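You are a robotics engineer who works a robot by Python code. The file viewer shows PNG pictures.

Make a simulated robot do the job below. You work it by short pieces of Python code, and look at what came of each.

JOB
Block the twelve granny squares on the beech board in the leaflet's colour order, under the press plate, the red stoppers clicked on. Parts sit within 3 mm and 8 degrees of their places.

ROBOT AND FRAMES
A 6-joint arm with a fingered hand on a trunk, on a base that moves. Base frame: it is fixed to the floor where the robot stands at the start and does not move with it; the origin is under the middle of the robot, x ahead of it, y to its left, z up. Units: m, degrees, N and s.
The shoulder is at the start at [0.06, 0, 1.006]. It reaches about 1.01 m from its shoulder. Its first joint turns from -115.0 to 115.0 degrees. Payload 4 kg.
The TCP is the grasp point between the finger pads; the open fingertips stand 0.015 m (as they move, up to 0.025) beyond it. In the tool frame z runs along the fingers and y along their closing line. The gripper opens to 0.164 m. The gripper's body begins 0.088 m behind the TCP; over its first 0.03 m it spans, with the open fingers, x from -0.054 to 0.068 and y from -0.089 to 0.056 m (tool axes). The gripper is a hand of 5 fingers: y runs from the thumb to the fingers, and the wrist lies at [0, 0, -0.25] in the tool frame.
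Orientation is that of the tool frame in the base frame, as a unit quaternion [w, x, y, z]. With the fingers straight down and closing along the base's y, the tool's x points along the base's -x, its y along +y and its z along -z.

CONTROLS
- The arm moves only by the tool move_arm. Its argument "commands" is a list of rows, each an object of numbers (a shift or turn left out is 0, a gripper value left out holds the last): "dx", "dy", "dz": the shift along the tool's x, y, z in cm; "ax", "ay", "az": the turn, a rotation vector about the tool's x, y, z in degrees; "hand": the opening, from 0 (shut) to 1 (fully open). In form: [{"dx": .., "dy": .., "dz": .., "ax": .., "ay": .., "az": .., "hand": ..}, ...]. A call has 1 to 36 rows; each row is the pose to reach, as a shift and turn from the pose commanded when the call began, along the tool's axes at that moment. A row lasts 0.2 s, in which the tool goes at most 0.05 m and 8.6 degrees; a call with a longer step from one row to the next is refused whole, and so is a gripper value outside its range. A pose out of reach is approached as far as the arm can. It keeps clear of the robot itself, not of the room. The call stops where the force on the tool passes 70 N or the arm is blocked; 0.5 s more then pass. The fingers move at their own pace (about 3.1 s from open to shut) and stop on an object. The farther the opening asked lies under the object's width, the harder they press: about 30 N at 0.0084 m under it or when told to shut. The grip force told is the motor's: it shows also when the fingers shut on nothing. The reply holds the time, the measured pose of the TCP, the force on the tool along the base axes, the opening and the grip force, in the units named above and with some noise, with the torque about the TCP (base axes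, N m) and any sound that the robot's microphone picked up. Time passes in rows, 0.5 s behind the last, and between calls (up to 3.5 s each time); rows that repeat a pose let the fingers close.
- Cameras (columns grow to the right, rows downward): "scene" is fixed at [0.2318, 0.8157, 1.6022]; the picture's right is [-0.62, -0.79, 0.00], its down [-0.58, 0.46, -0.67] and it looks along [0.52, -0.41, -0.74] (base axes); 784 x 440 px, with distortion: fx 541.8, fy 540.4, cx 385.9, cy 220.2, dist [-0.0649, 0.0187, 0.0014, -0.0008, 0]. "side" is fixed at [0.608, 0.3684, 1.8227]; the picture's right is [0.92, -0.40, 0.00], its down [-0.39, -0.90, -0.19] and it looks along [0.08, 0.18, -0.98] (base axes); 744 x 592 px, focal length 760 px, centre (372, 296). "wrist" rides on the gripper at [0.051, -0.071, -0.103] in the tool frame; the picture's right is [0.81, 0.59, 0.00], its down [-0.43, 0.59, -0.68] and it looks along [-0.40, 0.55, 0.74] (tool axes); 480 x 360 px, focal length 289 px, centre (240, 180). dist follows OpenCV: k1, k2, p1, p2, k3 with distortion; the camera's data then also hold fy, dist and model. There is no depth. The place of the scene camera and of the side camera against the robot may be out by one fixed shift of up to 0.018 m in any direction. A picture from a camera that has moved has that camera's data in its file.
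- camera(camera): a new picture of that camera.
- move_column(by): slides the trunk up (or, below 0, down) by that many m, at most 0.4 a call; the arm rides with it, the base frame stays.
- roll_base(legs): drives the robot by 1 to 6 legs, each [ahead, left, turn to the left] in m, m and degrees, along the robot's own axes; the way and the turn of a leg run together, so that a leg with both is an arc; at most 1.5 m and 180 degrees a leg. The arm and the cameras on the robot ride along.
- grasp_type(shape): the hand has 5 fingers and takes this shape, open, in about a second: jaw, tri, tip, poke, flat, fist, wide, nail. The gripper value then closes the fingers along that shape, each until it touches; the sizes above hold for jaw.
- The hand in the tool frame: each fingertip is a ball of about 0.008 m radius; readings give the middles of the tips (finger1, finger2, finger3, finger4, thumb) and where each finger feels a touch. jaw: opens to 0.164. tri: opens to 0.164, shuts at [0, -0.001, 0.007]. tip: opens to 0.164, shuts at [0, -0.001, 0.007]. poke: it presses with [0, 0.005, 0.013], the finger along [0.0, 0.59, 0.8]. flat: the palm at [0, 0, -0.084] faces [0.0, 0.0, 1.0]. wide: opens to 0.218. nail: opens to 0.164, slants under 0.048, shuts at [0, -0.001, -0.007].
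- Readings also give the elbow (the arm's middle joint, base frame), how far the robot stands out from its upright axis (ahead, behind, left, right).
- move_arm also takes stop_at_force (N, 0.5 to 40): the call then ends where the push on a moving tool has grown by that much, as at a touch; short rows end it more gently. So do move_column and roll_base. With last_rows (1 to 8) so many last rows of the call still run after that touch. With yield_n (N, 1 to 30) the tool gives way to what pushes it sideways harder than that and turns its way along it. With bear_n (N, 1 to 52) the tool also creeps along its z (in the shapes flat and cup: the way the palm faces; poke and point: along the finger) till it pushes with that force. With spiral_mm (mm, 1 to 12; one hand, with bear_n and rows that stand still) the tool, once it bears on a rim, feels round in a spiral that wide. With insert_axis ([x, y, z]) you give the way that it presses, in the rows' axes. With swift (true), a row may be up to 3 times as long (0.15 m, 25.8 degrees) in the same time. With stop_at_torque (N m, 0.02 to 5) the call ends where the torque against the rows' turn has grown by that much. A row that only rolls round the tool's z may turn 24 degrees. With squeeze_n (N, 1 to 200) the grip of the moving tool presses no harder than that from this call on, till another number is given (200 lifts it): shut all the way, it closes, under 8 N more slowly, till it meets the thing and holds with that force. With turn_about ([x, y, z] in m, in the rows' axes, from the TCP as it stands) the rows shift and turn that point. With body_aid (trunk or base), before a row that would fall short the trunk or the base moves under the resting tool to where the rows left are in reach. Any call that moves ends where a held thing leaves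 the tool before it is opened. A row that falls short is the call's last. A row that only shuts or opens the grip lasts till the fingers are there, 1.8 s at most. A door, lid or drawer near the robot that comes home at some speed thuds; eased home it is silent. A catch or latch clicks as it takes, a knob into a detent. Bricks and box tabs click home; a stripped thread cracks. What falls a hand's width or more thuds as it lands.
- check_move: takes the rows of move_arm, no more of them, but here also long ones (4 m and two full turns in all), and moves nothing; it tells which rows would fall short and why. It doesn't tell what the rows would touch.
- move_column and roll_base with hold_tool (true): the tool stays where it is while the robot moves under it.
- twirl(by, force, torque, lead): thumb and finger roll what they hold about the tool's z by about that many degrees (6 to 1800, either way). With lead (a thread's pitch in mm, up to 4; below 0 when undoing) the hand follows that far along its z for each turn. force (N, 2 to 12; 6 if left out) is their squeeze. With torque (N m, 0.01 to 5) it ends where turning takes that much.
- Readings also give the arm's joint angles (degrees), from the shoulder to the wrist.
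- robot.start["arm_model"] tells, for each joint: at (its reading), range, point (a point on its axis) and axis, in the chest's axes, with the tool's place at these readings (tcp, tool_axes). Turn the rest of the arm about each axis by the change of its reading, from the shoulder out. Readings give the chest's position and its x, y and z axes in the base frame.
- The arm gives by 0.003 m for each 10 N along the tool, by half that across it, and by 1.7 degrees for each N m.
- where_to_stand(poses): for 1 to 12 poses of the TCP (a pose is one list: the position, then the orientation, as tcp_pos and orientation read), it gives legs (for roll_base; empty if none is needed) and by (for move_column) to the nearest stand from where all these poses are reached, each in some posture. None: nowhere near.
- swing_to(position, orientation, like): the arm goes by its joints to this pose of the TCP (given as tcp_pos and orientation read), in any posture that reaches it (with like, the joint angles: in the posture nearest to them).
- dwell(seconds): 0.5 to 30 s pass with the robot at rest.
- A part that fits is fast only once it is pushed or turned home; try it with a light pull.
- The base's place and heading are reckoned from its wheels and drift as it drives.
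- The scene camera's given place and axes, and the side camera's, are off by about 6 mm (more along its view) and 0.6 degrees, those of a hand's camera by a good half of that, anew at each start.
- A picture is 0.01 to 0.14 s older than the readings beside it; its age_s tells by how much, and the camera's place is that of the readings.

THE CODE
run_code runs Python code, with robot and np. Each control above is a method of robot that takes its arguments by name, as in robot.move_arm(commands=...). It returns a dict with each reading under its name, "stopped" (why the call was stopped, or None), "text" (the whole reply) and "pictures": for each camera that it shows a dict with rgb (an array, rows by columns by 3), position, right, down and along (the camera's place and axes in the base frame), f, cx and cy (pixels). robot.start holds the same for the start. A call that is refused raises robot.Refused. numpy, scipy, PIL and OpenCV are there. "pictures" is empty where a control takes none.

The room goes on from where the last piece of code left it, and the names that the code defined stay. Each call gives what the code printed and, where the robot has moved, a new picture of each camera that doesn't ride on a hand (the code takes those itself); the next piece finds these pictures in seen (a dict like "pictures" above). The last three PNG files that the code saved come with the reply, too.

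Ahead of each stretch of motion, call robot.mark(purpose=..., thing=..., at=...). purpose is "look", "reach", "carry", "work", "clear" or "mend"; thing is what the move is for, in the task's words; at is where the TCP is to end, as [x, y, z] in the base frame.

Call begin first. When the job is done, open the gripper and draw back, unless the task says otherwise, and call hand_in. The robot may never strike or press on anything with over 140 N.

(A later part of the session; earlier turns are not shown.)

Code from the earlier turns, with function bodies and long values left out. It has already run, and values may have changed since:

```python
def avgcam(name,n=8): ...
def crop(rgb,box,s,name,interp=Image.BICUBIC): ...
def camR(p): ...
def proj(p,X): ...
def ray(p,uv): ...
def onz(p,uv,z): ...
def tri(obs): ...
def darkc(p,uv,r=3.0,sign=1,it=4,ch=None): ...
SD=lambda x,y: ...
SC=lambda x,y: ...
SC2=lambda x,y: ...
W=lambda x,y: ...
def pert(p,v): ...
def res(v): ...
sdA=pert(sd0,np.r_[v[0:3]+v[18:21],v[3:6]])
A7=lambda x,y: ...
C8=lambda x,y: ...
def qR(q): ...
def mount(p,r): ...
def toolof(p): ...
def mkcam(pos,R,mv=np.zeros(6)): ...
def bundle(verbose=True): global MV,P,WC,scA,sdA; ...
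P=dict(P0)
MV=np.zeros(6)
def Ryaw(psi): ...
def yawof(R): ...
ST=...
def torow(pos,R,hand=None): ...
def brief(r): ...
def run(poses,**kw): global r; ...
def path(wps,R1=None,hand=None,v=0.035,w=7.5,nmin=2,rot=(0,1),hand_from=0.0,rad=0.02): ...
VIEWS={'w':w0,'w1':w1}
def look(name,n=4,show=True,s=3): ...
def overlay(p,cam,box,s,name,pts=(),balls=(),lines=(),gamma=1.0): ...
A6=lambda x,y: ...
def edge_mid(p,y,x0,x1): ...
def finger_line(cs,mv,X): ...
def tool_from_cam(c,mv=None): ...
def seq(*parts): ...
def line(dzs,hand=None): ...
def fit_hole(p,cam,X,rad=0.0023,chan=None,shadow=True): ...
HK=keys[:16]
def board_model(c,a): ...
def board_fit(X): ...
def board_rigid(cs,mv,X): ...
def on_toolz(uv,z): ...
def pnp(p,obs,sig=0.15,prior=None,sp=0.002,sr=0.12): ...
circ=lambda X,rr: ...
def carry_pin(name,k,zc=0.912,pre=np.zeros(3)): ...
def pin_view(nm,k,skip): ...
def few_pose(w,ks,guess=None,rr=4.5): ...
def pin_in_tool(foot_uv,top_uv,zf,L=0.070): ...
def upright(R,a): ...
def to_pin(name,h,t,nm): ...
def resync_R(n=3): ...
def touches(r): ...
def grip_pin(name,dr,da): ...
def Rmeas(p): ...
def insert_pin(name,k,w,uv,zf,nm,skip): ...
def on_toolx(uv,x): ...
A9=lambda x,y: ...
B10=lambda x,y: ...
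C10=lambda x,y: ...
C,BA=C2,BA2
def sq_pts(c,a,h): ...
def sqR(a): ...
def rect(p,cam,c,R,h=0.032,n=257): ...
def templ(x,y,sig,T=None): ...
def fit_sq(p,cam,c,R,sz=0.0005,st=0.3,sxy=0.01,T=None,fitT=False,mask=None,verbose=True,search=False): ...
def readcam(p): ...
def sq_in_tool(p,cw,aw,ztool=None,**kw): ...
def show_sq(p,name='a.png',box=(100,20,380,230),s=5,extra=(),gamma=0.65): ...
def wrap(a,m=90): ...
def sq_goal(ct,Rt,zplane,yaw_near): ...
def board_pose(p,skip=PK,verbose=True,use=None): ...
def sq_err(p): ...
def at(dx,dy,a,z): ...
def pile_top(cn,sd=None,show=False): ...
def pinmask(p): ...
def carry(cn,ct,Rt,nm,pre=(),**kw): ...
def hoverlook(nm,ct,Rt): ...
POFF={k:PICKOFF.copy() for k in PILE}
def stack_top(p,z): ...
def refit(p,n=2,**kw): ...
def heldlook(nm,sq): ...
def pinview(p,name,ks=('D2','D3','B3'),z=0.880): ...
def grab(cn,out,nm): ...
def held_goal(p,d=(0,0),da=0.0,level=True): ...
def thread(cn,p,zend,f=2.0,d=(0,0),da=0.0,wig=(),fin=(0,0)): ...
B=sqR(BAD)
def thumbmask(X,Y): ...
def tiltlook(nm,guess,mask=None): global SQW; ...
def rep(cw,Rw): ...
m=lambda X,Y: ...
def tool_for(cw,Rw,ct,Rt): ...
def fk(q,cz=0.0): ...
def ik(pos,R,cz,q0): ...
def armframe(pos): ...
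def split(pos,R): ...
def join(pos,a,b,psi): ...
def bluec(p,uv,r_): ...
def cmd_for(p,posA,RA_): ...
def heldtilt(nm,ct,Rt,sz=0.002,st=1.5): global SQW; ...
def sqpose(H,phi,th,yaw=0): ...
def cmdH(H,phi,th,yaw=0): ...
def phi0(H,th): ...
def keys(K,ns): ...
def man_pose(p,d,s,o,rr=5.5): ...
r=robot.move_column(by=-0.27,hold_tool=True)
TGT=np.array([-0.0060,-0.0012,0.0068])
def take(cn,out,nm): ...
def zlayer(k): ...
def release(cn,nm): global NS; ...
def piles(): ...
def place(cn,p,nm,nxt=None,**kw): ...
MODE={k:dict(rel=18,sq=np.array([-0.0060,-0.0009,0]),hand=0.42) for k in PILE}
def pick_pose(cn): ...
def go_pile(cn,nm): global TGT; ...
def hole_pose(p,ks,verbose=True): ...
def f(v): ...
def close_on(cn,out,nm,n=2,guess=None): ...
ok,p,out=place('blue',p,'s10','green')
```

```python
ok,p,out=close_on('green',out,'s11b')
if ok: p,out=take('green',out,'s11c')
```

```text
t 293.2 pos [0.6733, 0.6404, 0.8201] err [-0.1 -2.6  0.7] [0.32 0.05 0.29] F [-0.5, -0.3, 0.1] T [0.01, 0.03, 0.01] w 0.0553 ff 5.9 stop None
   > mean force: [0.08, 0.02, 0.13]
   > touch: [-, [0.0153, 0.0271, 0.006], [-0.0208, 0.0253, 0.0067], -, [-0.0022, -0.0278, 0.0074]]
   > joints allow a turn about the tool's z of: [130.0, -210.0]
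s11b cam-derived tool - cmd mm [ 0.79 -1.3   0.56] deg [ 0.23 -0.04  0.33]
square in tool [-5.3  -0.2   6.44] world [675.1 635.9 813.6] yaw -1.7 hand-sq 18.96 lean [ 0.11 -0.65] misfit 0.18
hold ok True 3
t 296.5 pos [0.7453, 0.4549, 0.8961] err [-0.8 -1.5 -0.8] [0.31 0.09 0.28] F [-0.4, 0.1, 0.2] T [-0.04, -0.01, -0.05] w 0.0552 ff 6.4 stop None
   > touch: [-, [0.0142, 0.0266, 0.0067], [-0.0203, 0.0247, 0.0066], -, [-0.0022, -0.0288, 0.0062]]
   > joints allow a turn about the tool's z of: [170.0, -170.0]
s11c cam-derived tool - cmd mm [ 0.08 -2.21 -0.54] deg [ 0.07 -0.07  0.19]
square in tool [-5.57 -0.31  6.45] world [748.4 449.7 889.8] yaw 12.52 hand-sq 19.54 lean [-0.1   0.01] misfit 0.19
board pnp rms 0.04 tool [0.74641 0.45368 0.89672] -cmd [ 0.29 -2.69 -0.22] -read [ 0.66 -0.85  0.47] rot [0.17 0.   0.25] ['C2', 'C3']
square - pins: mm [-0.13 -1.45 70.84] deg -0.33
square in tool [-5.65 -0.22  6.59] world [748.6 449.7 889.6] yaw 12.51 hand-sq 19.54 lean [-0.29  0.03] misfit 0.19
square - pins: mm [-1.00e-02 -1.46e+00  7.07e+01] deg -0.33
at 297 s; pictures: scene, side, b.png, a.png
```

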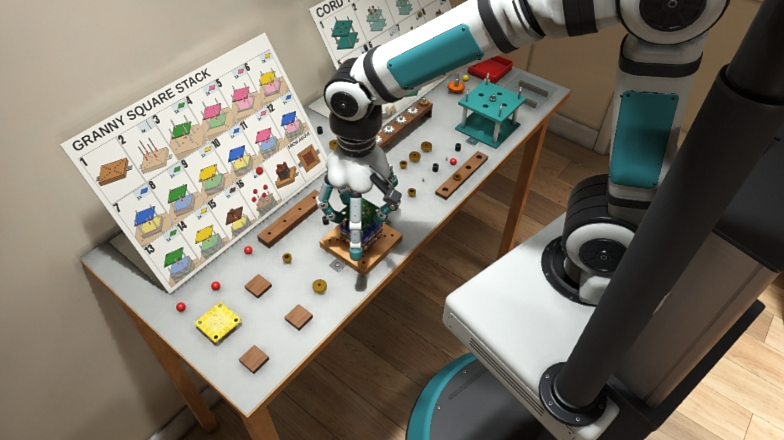

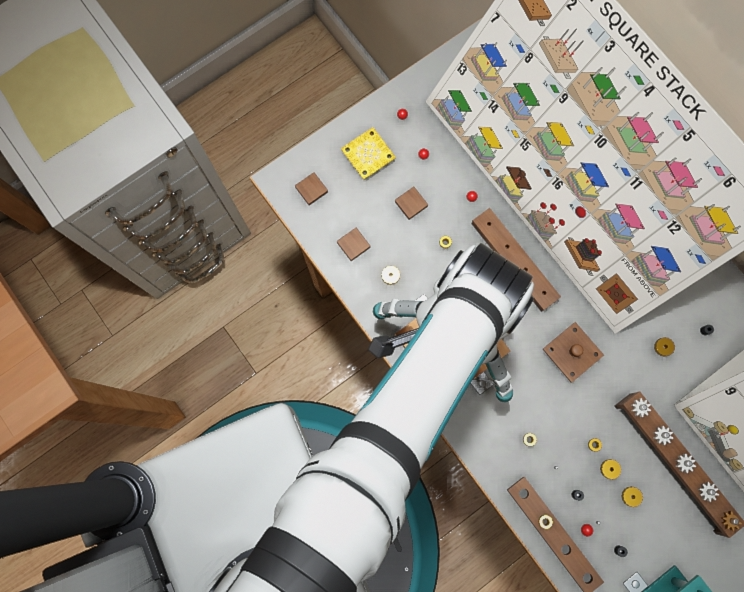

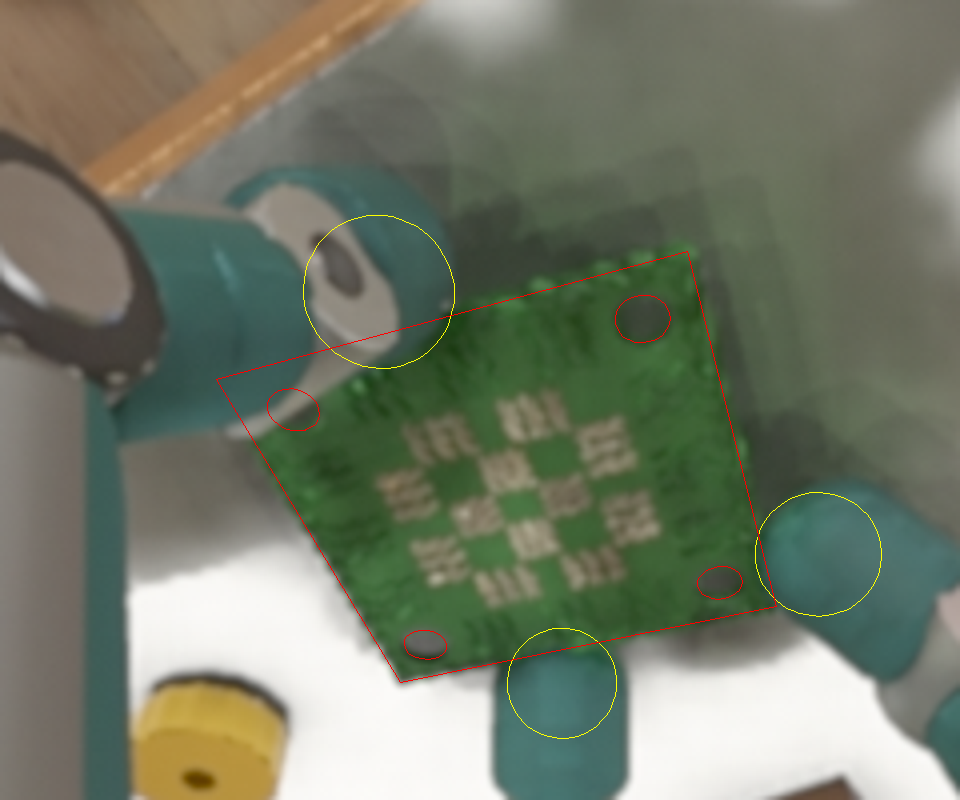

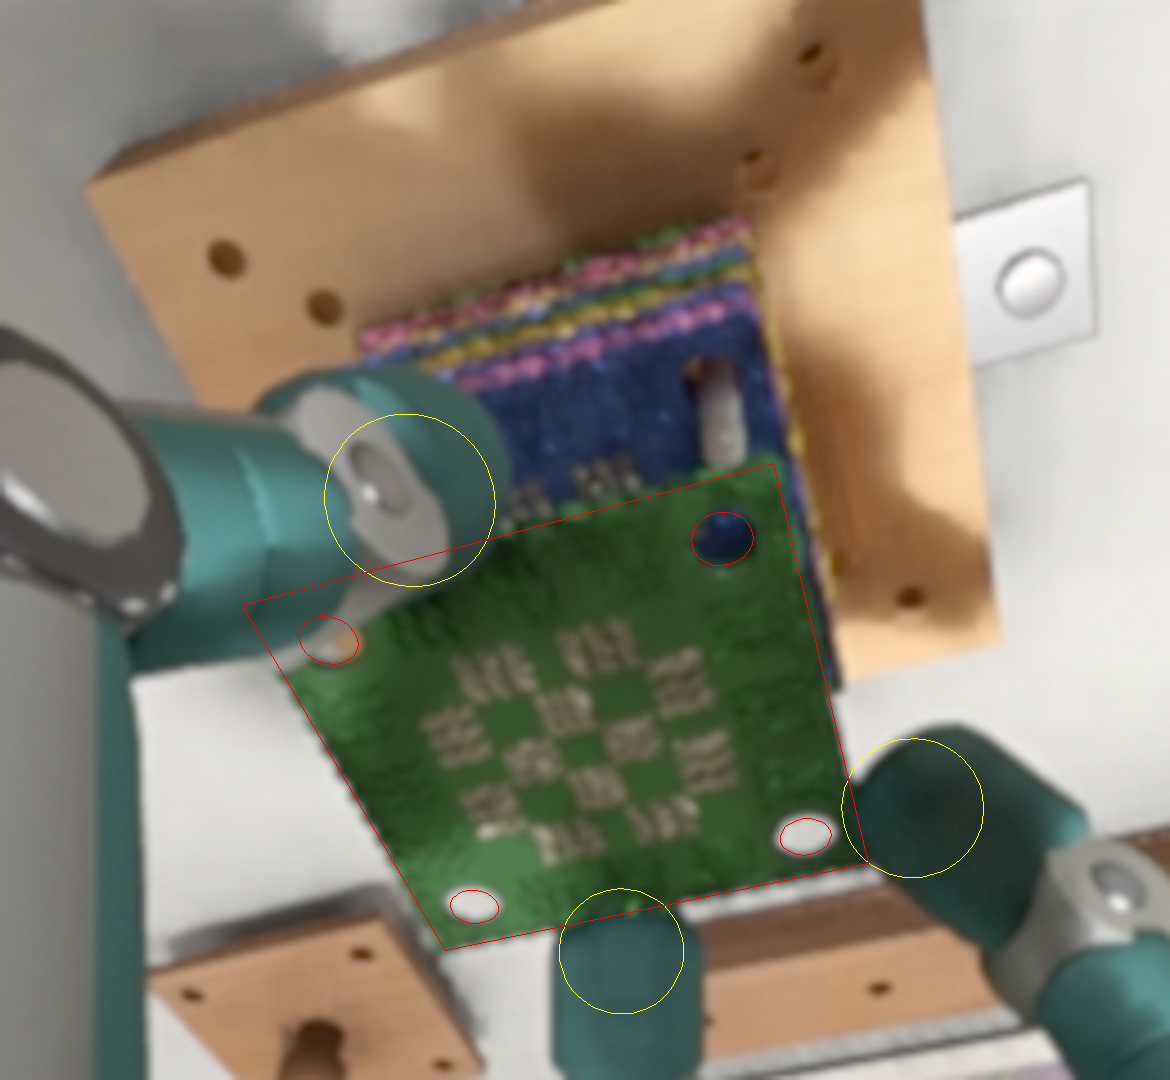

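```python
def more_pose(p,ks=('C2','C3','A3'),pl=('plA','plB','plC','plD'),extra=()):
    pos,R=p['fit']; c=mkcam(pos,R,MV); obs=list(extra)
    for k in ks: obs.append((P[k],fit_hole(p,c,P[k],chan=[0,0.3,0.7])[0]))
    for k in pl:
        uv=proj(c,P[k])[0]; o=darkc(p,uv,r=3.2)
        if np.linalg.norm(o-uv)<1.5: obs.append((P[k],o))
    pos,R,e=pnp(p,obs,prior=p['read'],sig=0.22,sp=0.001,sr=0.08); p['fit']=(pos,R); p['cam']=mkcam(pos,R,MV)
    print('-cmd',np.round((pos-p['st']['pos'])*1e3,2),len(obs),np.round(np.abs(e).max(),2))
more_pose(p); e,da=sq_err(p)
MODE['yellow']=dict(rel=-19,sq=np.array([0.0063,0.0006,0]),hand=0.42); POFF['yellow']=np.array([0.0008,0.0018,0.0045])
if np.linalg.norm(e[:2]-[0,-0.00146])<0.0007: ok,p,out=place('green',p,'s11','yellow')
```

```text
-cmd [ 0.07 -2.45  0.39] 6 0.16
square - pins: mm [-0.24 -1.21 71.31] deg -0.24
t 299.6 pos [0.7473, 0.4557, 0.8695] err [ 1.1 -1.4  1.1] [0.16 0.04 0.04] F [-0.4, -0.3, 0.9] T [-0.04, 0.01, 0.02] w 0.0553 ff 5.9 stop None
   > touch: [-, [0.0144, 0.0274, 0.0058], [-0.0205, 0.0257, 0.0061], -, [-0.0018, -0.0275, 0.0068]]
   > joints allow a turn about the tool's z of: [170.0, -170.0]
s11d cam-derived tool - cmd mm [ 1.43 -0.78  0.65] deg [ 0.    0.01 -0.03]
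square in tool [-5.2  -0.77  5.87] world [749.6 451.2 863.4] yaw 12.77 hand-sq 19.29 lean [-0.18  0.03] misfit 0.19
square - pins: mm [ 0.34  0.96 44.  ] deg -0.09
yellow top [753.4 741.4 814.8] shift [-0.3 -1. ] yaw 11.6 expected 11.1 misfit 0.25
t 301.2 pos [0.7473, 0.4557, 0.8696] err [ 1.1 -1.4  1.2] [0.16 0.04 0.04] F [-0.5, 0.4, -0.6] T [0.0, 0.0, 0.01] w 0.0684 ff 0.1 stop None
   > mean force: [0.11, 0.1, -0.1]
   > joints allow a turn about the tool's z of: [170.0, -170.0]
s11e cam-derived tool - cmd mm [ 1.45 -0.77  0.77] deg [ 0.   -0.   -0.03]
square in tool [-6.07 -0.96  7.81] world [749.9 450.4 861.6] yaw 13.26 hand-sq 18.81 lean [-0.07 -0.06] misfit 0.19
layer 11 plane above board mm 42.2 off 0.2 tilt 0.1
t 304.6 pos [0.7518, 0.7357, 0.8188] err [-1.  -1.3 -0.5] [ 0.23 -0.26  0.47] F [0.5, -0.1, -0.3] T [0.01, -0.02, 0.04] w 0.0684 ff 0.0 stop None
   > joints allow a turn about the tool's z of: [110.0, -230.0]
s12a cam-derived tool - cmd mm [-1.91 -2.35 -0.71] deg [ 0.12 -0.03  0.39]
square in tool [6.59 0.62 6.05] world [752.8 741.7 812.7] yaw 11.52 hand-sq -18.53 lean [-0.01  0.14] misfit 0.3
at 305 s; pictures: scene, side, b.png, a.png
```

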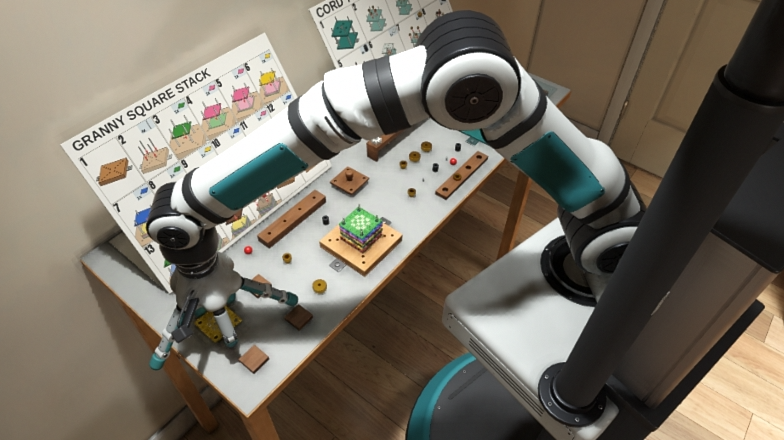

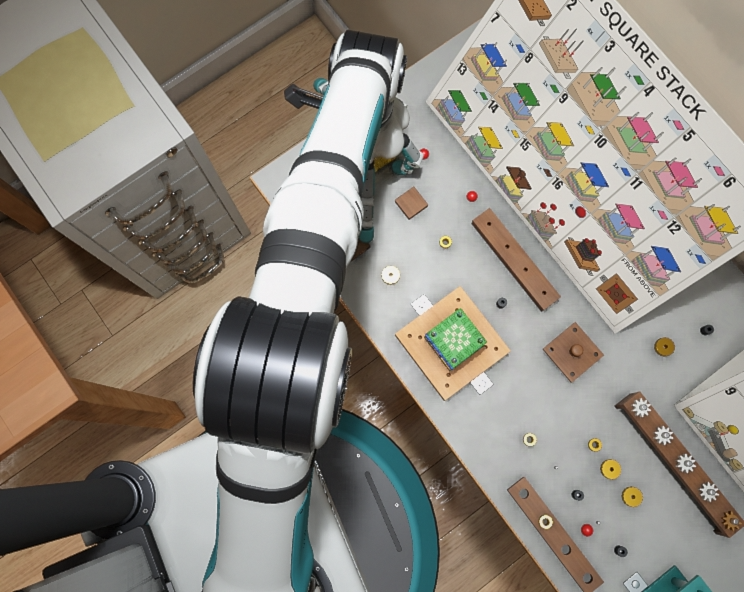

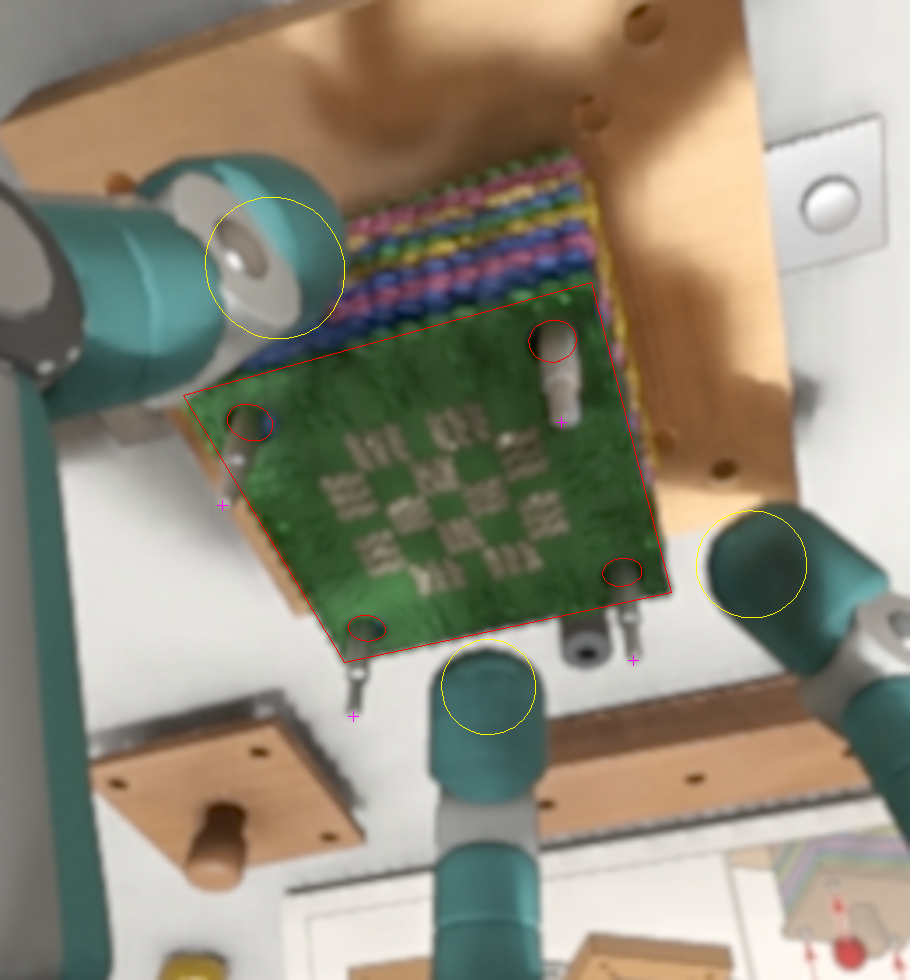

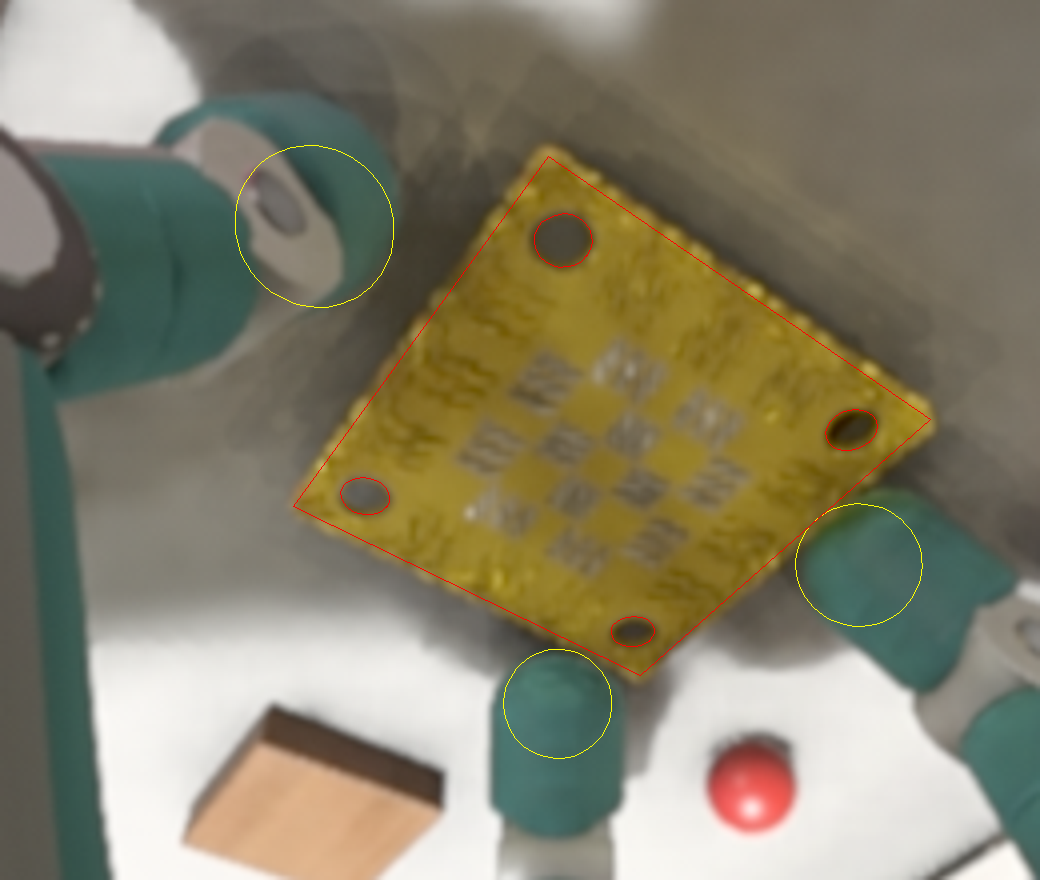

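```python
TGT[2]=0.0070
ok,p,out=close_on('yellow',out,'s12b')
if ok:
    p,out=take('yellow',out,'s12c'); overlay(p,p['cam'],(180,0,380,130),7,'c.png',pts=[P[k] for k in HK])
```

```text
t 306.1 pos [0.7518, 0.7379, 0.82] err [-1.   0.9  0. ] [ 0.39 -0.27  0.47] F [0.2, -0.2, 0.1] T [-0.01, 0.0, -0.01] w 0.0552 ff 5.8 stop None
   > mean force: [-0.26, -0.03, 0.25]
   > touch: [-, [0.0198, 0.0231, 0.0063], [-0.0136, 0.0261, 0.007], -, [0.0016, -0.0288, 0.0064]]
   > joints allow a turn about the tool's z of: [110.0, -230.0]
s12b cam-derived tool - cmd mm [-0.36 -3.31 -0.28] deg [ 0.08 -0.16  0.41]
square in tool [ 6.32 -0.65  6.63] world [752.3 742.2 813.2] yaw 12.1 hand-sq -19.1 lean [0.3 0.6] misfit 0.3
hold ok True 3
t 309.8 pos [0.7491, 0.4435, 0.8984] err [ 0.4 -1.9  1.3] [ 0.07 -0.25  0.33] F [-0.5, -0.1, 0.7] T [0.0, -0.01, -0.02] w 0.0552 ff 5.7 stop None
   > touch: [-, [0.0197, 0.0235, 0.0058], [-0.0142, 0.0258, 0.0058], -, [0.0021, -0.0289, 0.0057]]
   > joints allow a turn about the tool's z of: [130.0, -210.0]
s12c cam-derived tool - cmd mm [-0.43 -2.47 -0.53] deg [ 0.02 -0.11  0.3 ]
square in tool [ 6.53 -0.71  6.84] world [748.7 449.8 890.7] yaw 13.96 hand-sq -19.89 lean [-0.19  1.02] misfit 0.26
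board pnp rms 0.04 tool [0.74839 0.44371 0.89741] -cmd [-0.31 -1.71  0.28] -read [-0.29  0.49 -0.09] rot [ 0.05 -0.17  0.32] ['A2', 'A3']
square - pins: mm [-8.600e-01  1.000e-02  7.116e+01] deg 1.11
square in tool [ 6.44 -0.59  7.04] world [748.8 449.7 890.5] yaw 13.83 hand-sq -19.76 lean [-0.18  1.46] misfit 0.26
square - pins: mm [-0.74 -0.09 70.96] deg 0.98
at 310 s; pictures: scene, side, b.png, a.png, c.png
```

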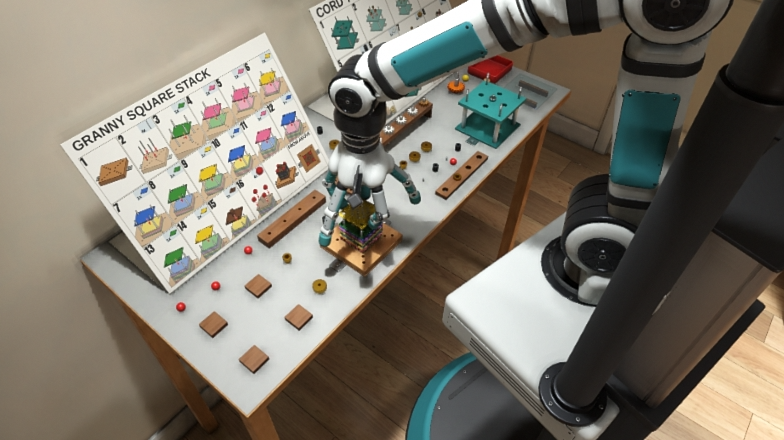

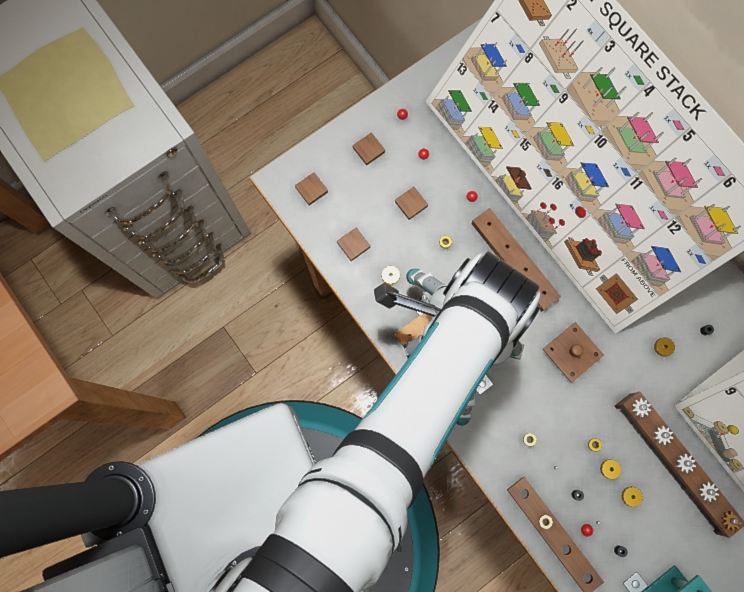

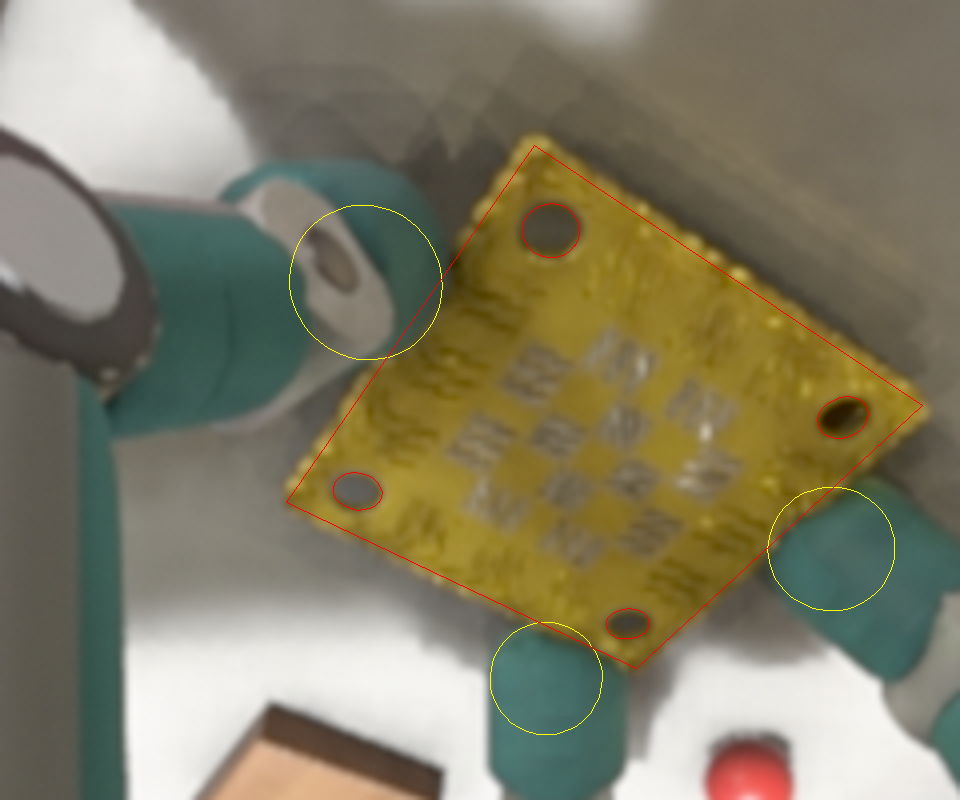

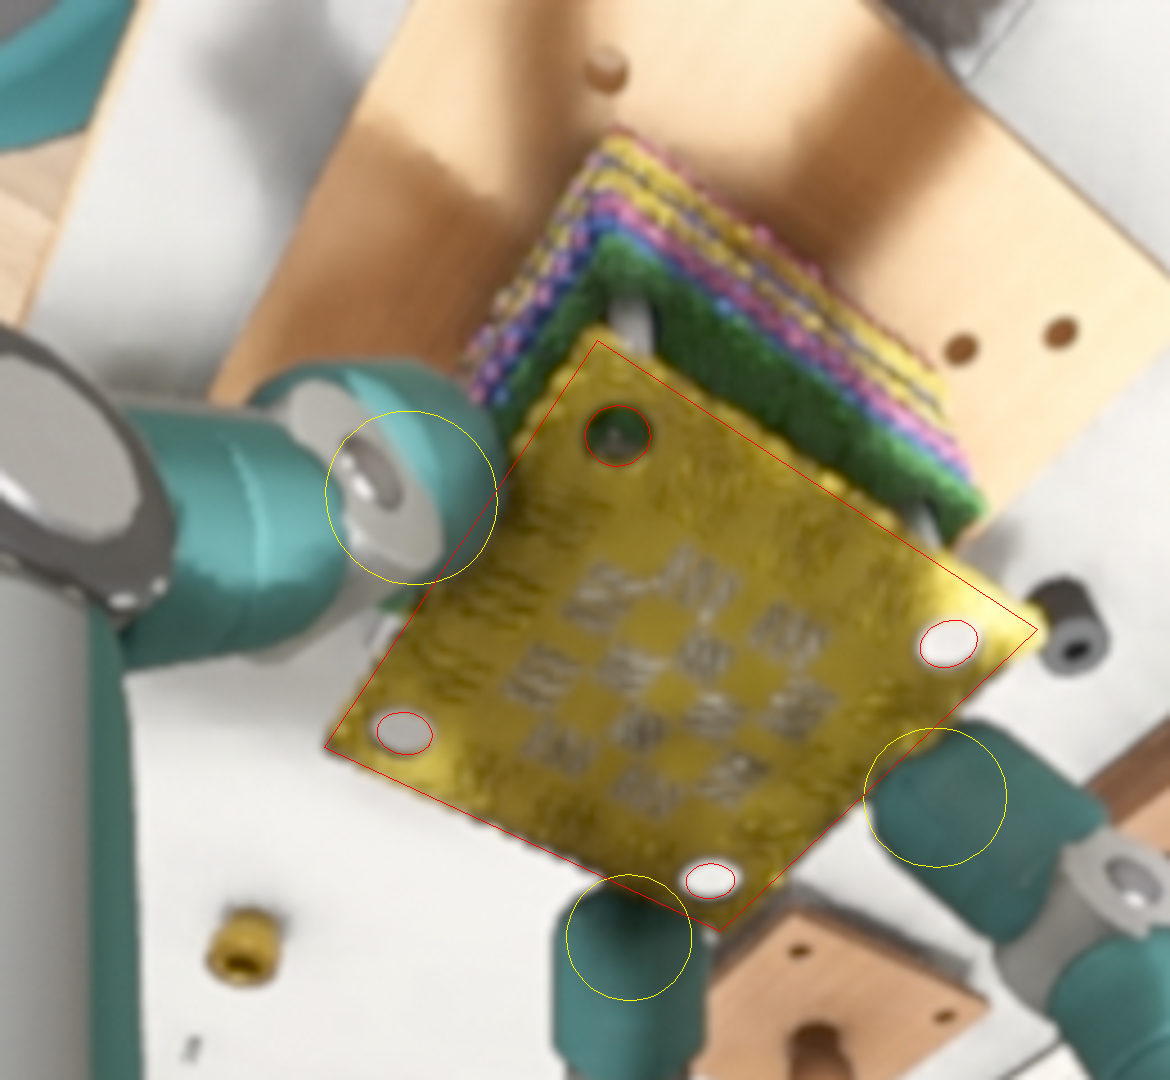

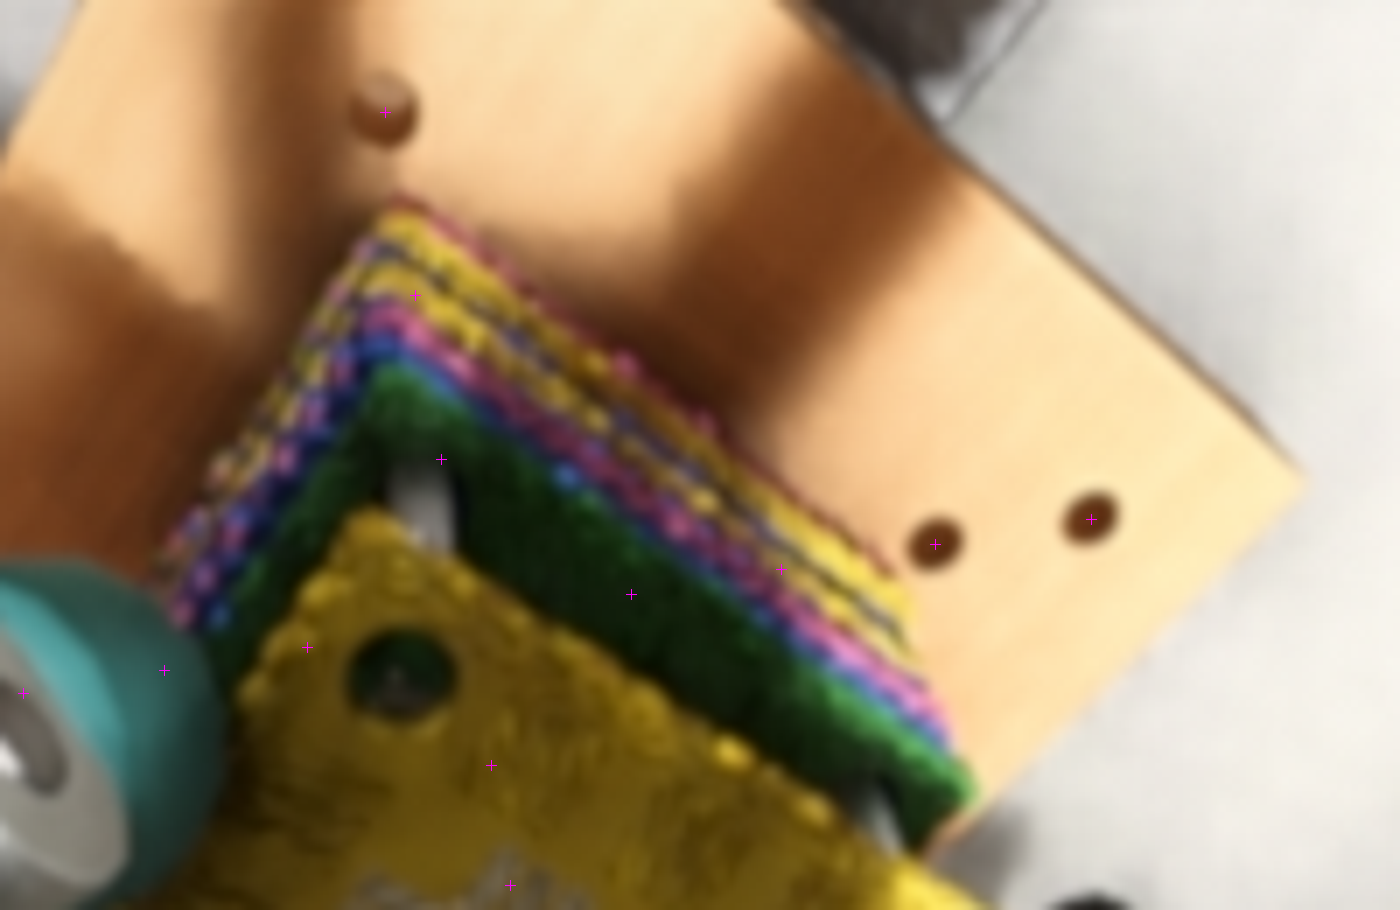

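```python
more_pose(p,ks=('A2','A3'),extra=[(P['D2'],np.array([384,110])/7+[180,0])]); e,da=sq_err(p)
PRIOR=np.array([0.0002,-0.0016])
if np.linalg.norm(e[:2])<0.0016: ok,pr,_=place('yellow',p,'s12')
```

```text
-cmd [-0.07 -1.79 -0.14] 6 0.36
square - pins: mm [-0.5  -0.18 70.55] deg 0.98
t 312.5 pos [0.7478, 0.4456, 0.8742] err [-1.2  0.3  1. ] [0.18 0.07 0.58] F [0.2, 0.7, 0.2] T [-0.01, 0.02, 0.0] w 0.0552 ff 6.1 stop None
   > touch: [-, [0.0194, 0.0238, 0.0064], [-0.0137, 0.026, 0.0063], -, [0.0015, -0.0292, 0.0057]]
   > joints allow a turn about the tool's z of: [130.0, -200.0]
s12d cam-derived tool - cmd mm [-0.8  -2.73  0.33] deg [0.06 0.21 0.59]
square in tool [ 6.57 -0.96  6.37] world [747.8 450.9 867.7] yaw 12.83 hand-sq -19.47 lean [ 0.09 -0.23] misfit 0.28
square - pins: mm [-1.48  0.64 48.28] deg -0.02
t 314.3 pos [0.7478, 0.4456, 0.8746] err [-1.2  0.3  1.4] [ 0.09 -0.    0.58] F [0.4, 0.1, -0.1] T [0.03, 0.02, -0.04] w 0.0682 ff 0.1 stop None
   > mean force: [0.19, 0.09, 0.16]
   > joints allow a turn about the tool's z of: [130.0, -200.0]
s12e cam-derived tool - cmd mm [-0.67 -2.72  0.55] deg [0.06 0.19 0.59]
square in tool [ 7.03 -1.11  9.87] world [747.7 451.5 864.5] yaw 13.04 hand-sq -19.67 lean [-0.02 -0.01] misfit 0.27
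layer 12 plane above board mm 45.1 off -0.9 tilt 0.0
at 314 s; pictures: scene, side, a.png, b.png
```

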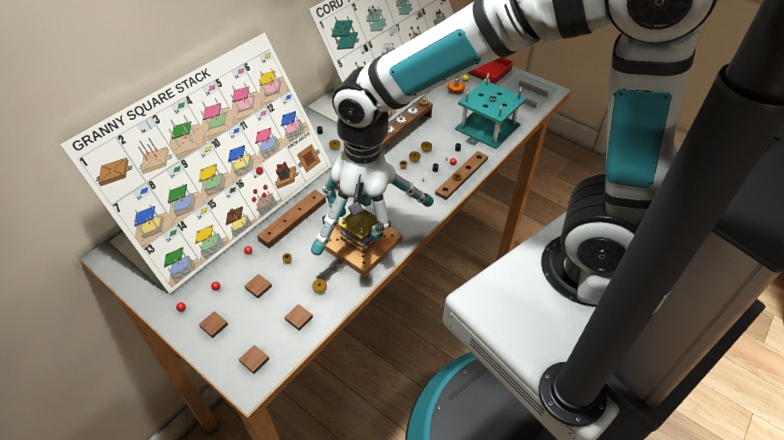

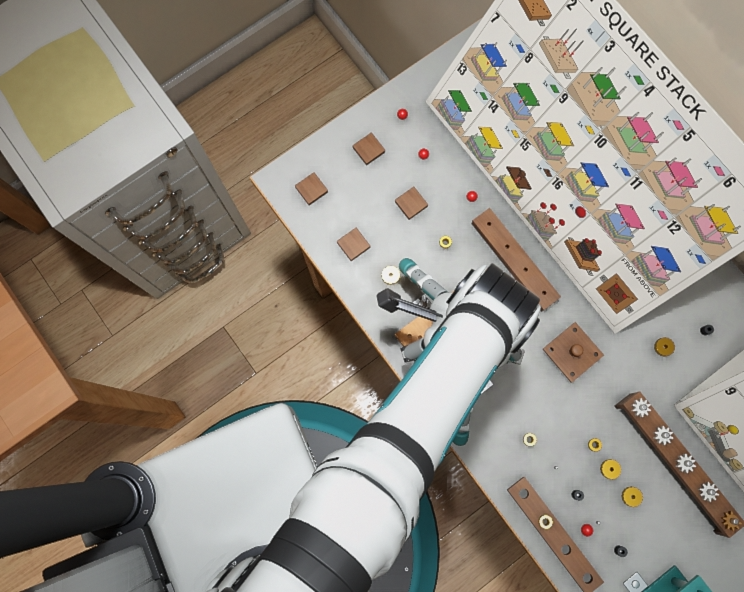

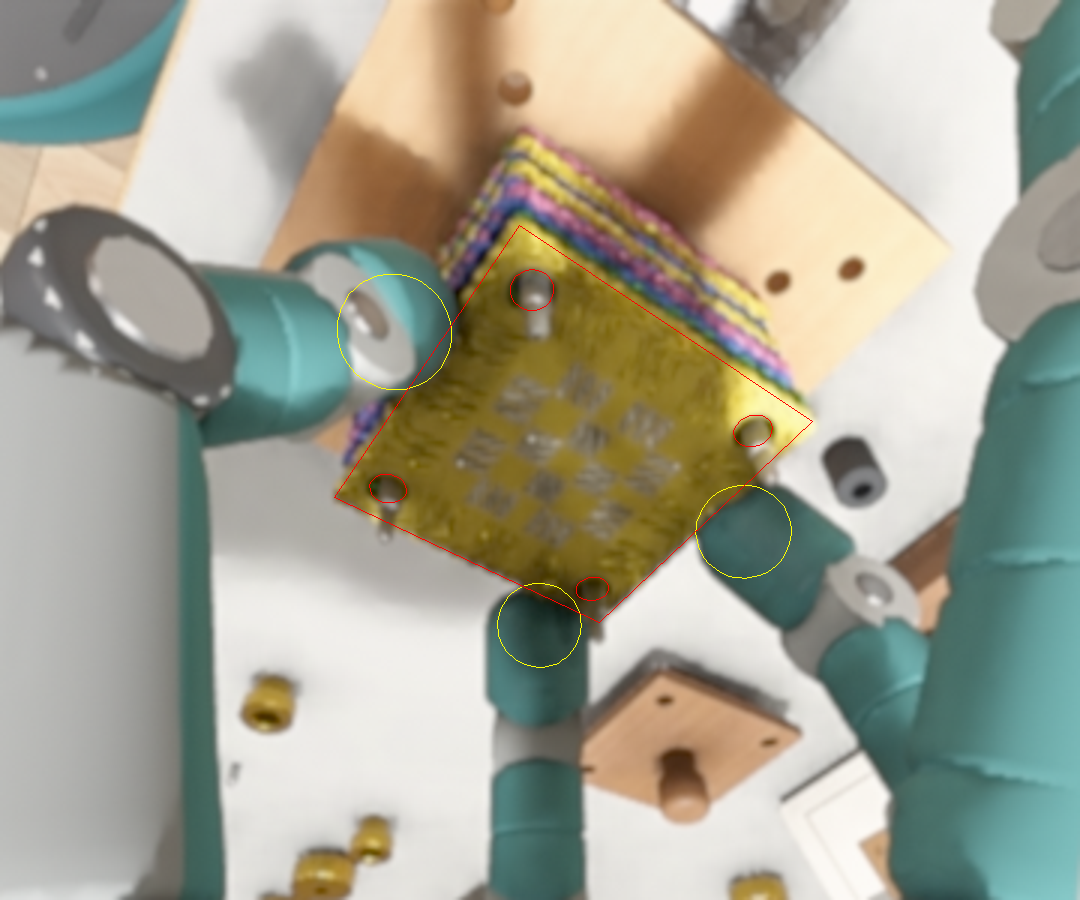

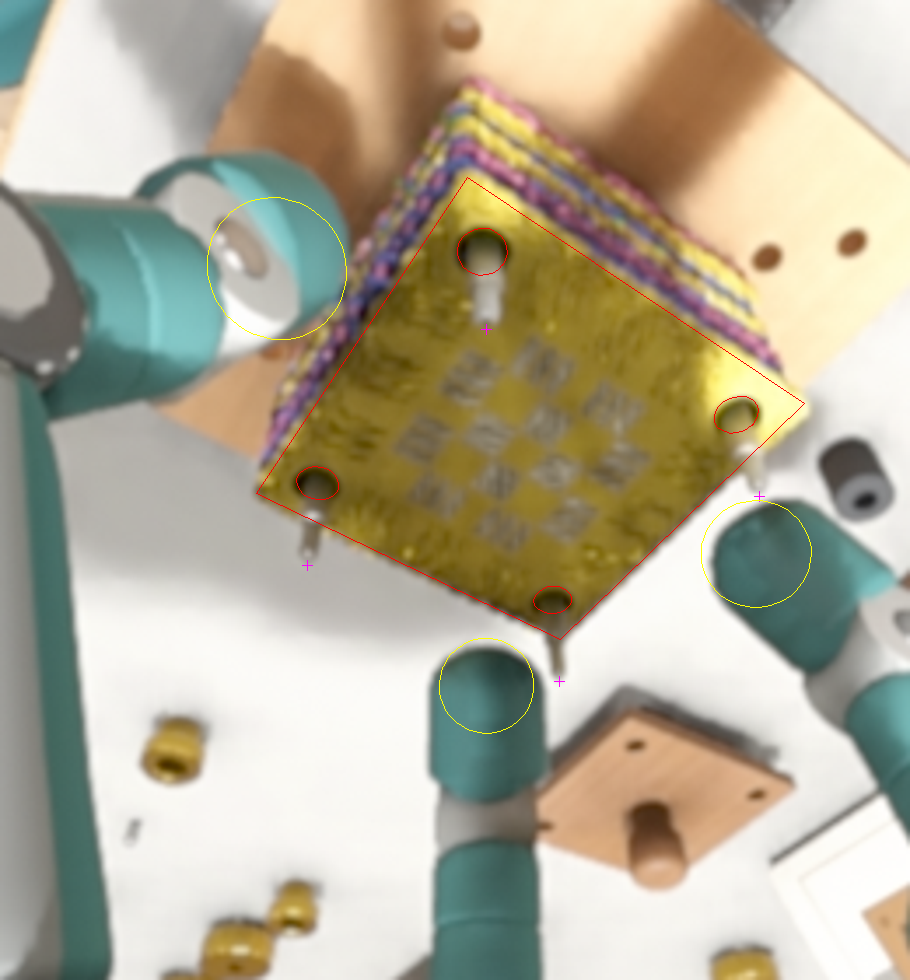

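```python
for k in ('plA','plB','plC','plD'): print(k,np.round(P[k],4),np.round(B.T@(P[k]-C)*1e3,1))
for nm in ('s8c','s10c','s11c','s12c','s4f'):
    q=VIEWS[nm]; o=[]
    for k in ('plA','plB','plC','plD'):
        h=fit_hole(q,q['cam'],P[k],chan=[0.3,0.3,0.4]); o.append(None if h is None else (round(h[3],2),round(h[1],2),round(h[2],2)))
    print(nm,o,'board',[round(fit_hole(q,q['cam'],P[k],chan=[0.3,0.3,0.4])[3],2) for k in ('A3',)])
sd=avgcam('side',16); crop(sd['rgb'],(520,280,680,400),9,'a.png')
X=onz(sdA,np.array([616,331.5]),0.802); print('leaflet corner',np.round(B.T@(X-C)*1e3,1))
sc=avgcam('scene',16)
crop(VIEWS['s2e']['rgb'],(60,240,220,360),9,'b.png'); crop(VIEWS['s4m5']['rgb'],(100,170,240,290),9,'c.png')
```

```text
plA [0.9056 0.4004 0.8171] [141.3 -83.5  -2.3]
plB [0.9165 0.3598 0.8179] [ 143.  -125.4   -1.5]
plC [0.8766 0.3488 0.8168] [ 101.5 -127.3   -2.6]
plD [0.8654 0.3893 0.8166] [ 99.7 -85.3  -2.8]
s8c [(np.float64(2.38), np.float64(0.76), np.float64(0.08)), (np.float64(3.22), np.float64(0.48), np.float64(0.13)), (np.float64(2.32), np.float64(0.77), np.float64(0.06)), (np.float64(2.29), np.float64(0.78), np.float64(0.04))] board [np.float64(2.49)]
s10c [(np.float64(2.57), np.float64(0.77), np.float64(0.09)), (np.float64(3.22), np.float64(0.52), np.float64(0.12)), (np.float64(2.25), np.float64(0.82), np.float64(0.05)), (np.float64(2.31), np.float64(0.74), np.float64(0.04))] board [np.float64(2.39)]
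s11c [(np.float64(2.23), np.float64(0.83), np.float64(0.08)), (np.float64(3.22), np.float64(0.48), np.float64(0.14)), (np.float64(2.35), np.float64(0.73), np.float64(0.06)), (np.float64(2.35), np.float64(0.76), np.float64(0.05))] board [np.float64(2.51)]
s12c [(np.float64(2.19), np.float64(0.82), np.float64(0.07)), (np.float64(3.22), np.float64(0.41), np.float64(0.14)), (np.float64(3.22), np.float64(0.81), np.float64(0.23)), (np.float64(2.29), np.float64(0.76), np.float64(0.02))] board [np.float64(2.37)]
s4f [(np.float64(2.44), np.float64(0.7), np.float64(0.08)), (np.float64(3.22), np.float64(0.44), np.float64(0.15)), (np.float64(2.39), np.float64(0.73), np.float64(0.07)), (np.float64(2.3), np.float64(0.76), np.float64(0.05))] board [np.float64(2.43)]
leaflet corner [ 189.3 -119.   -17.4]
at 314 s; pictures: a.png, b.png, c.png
```

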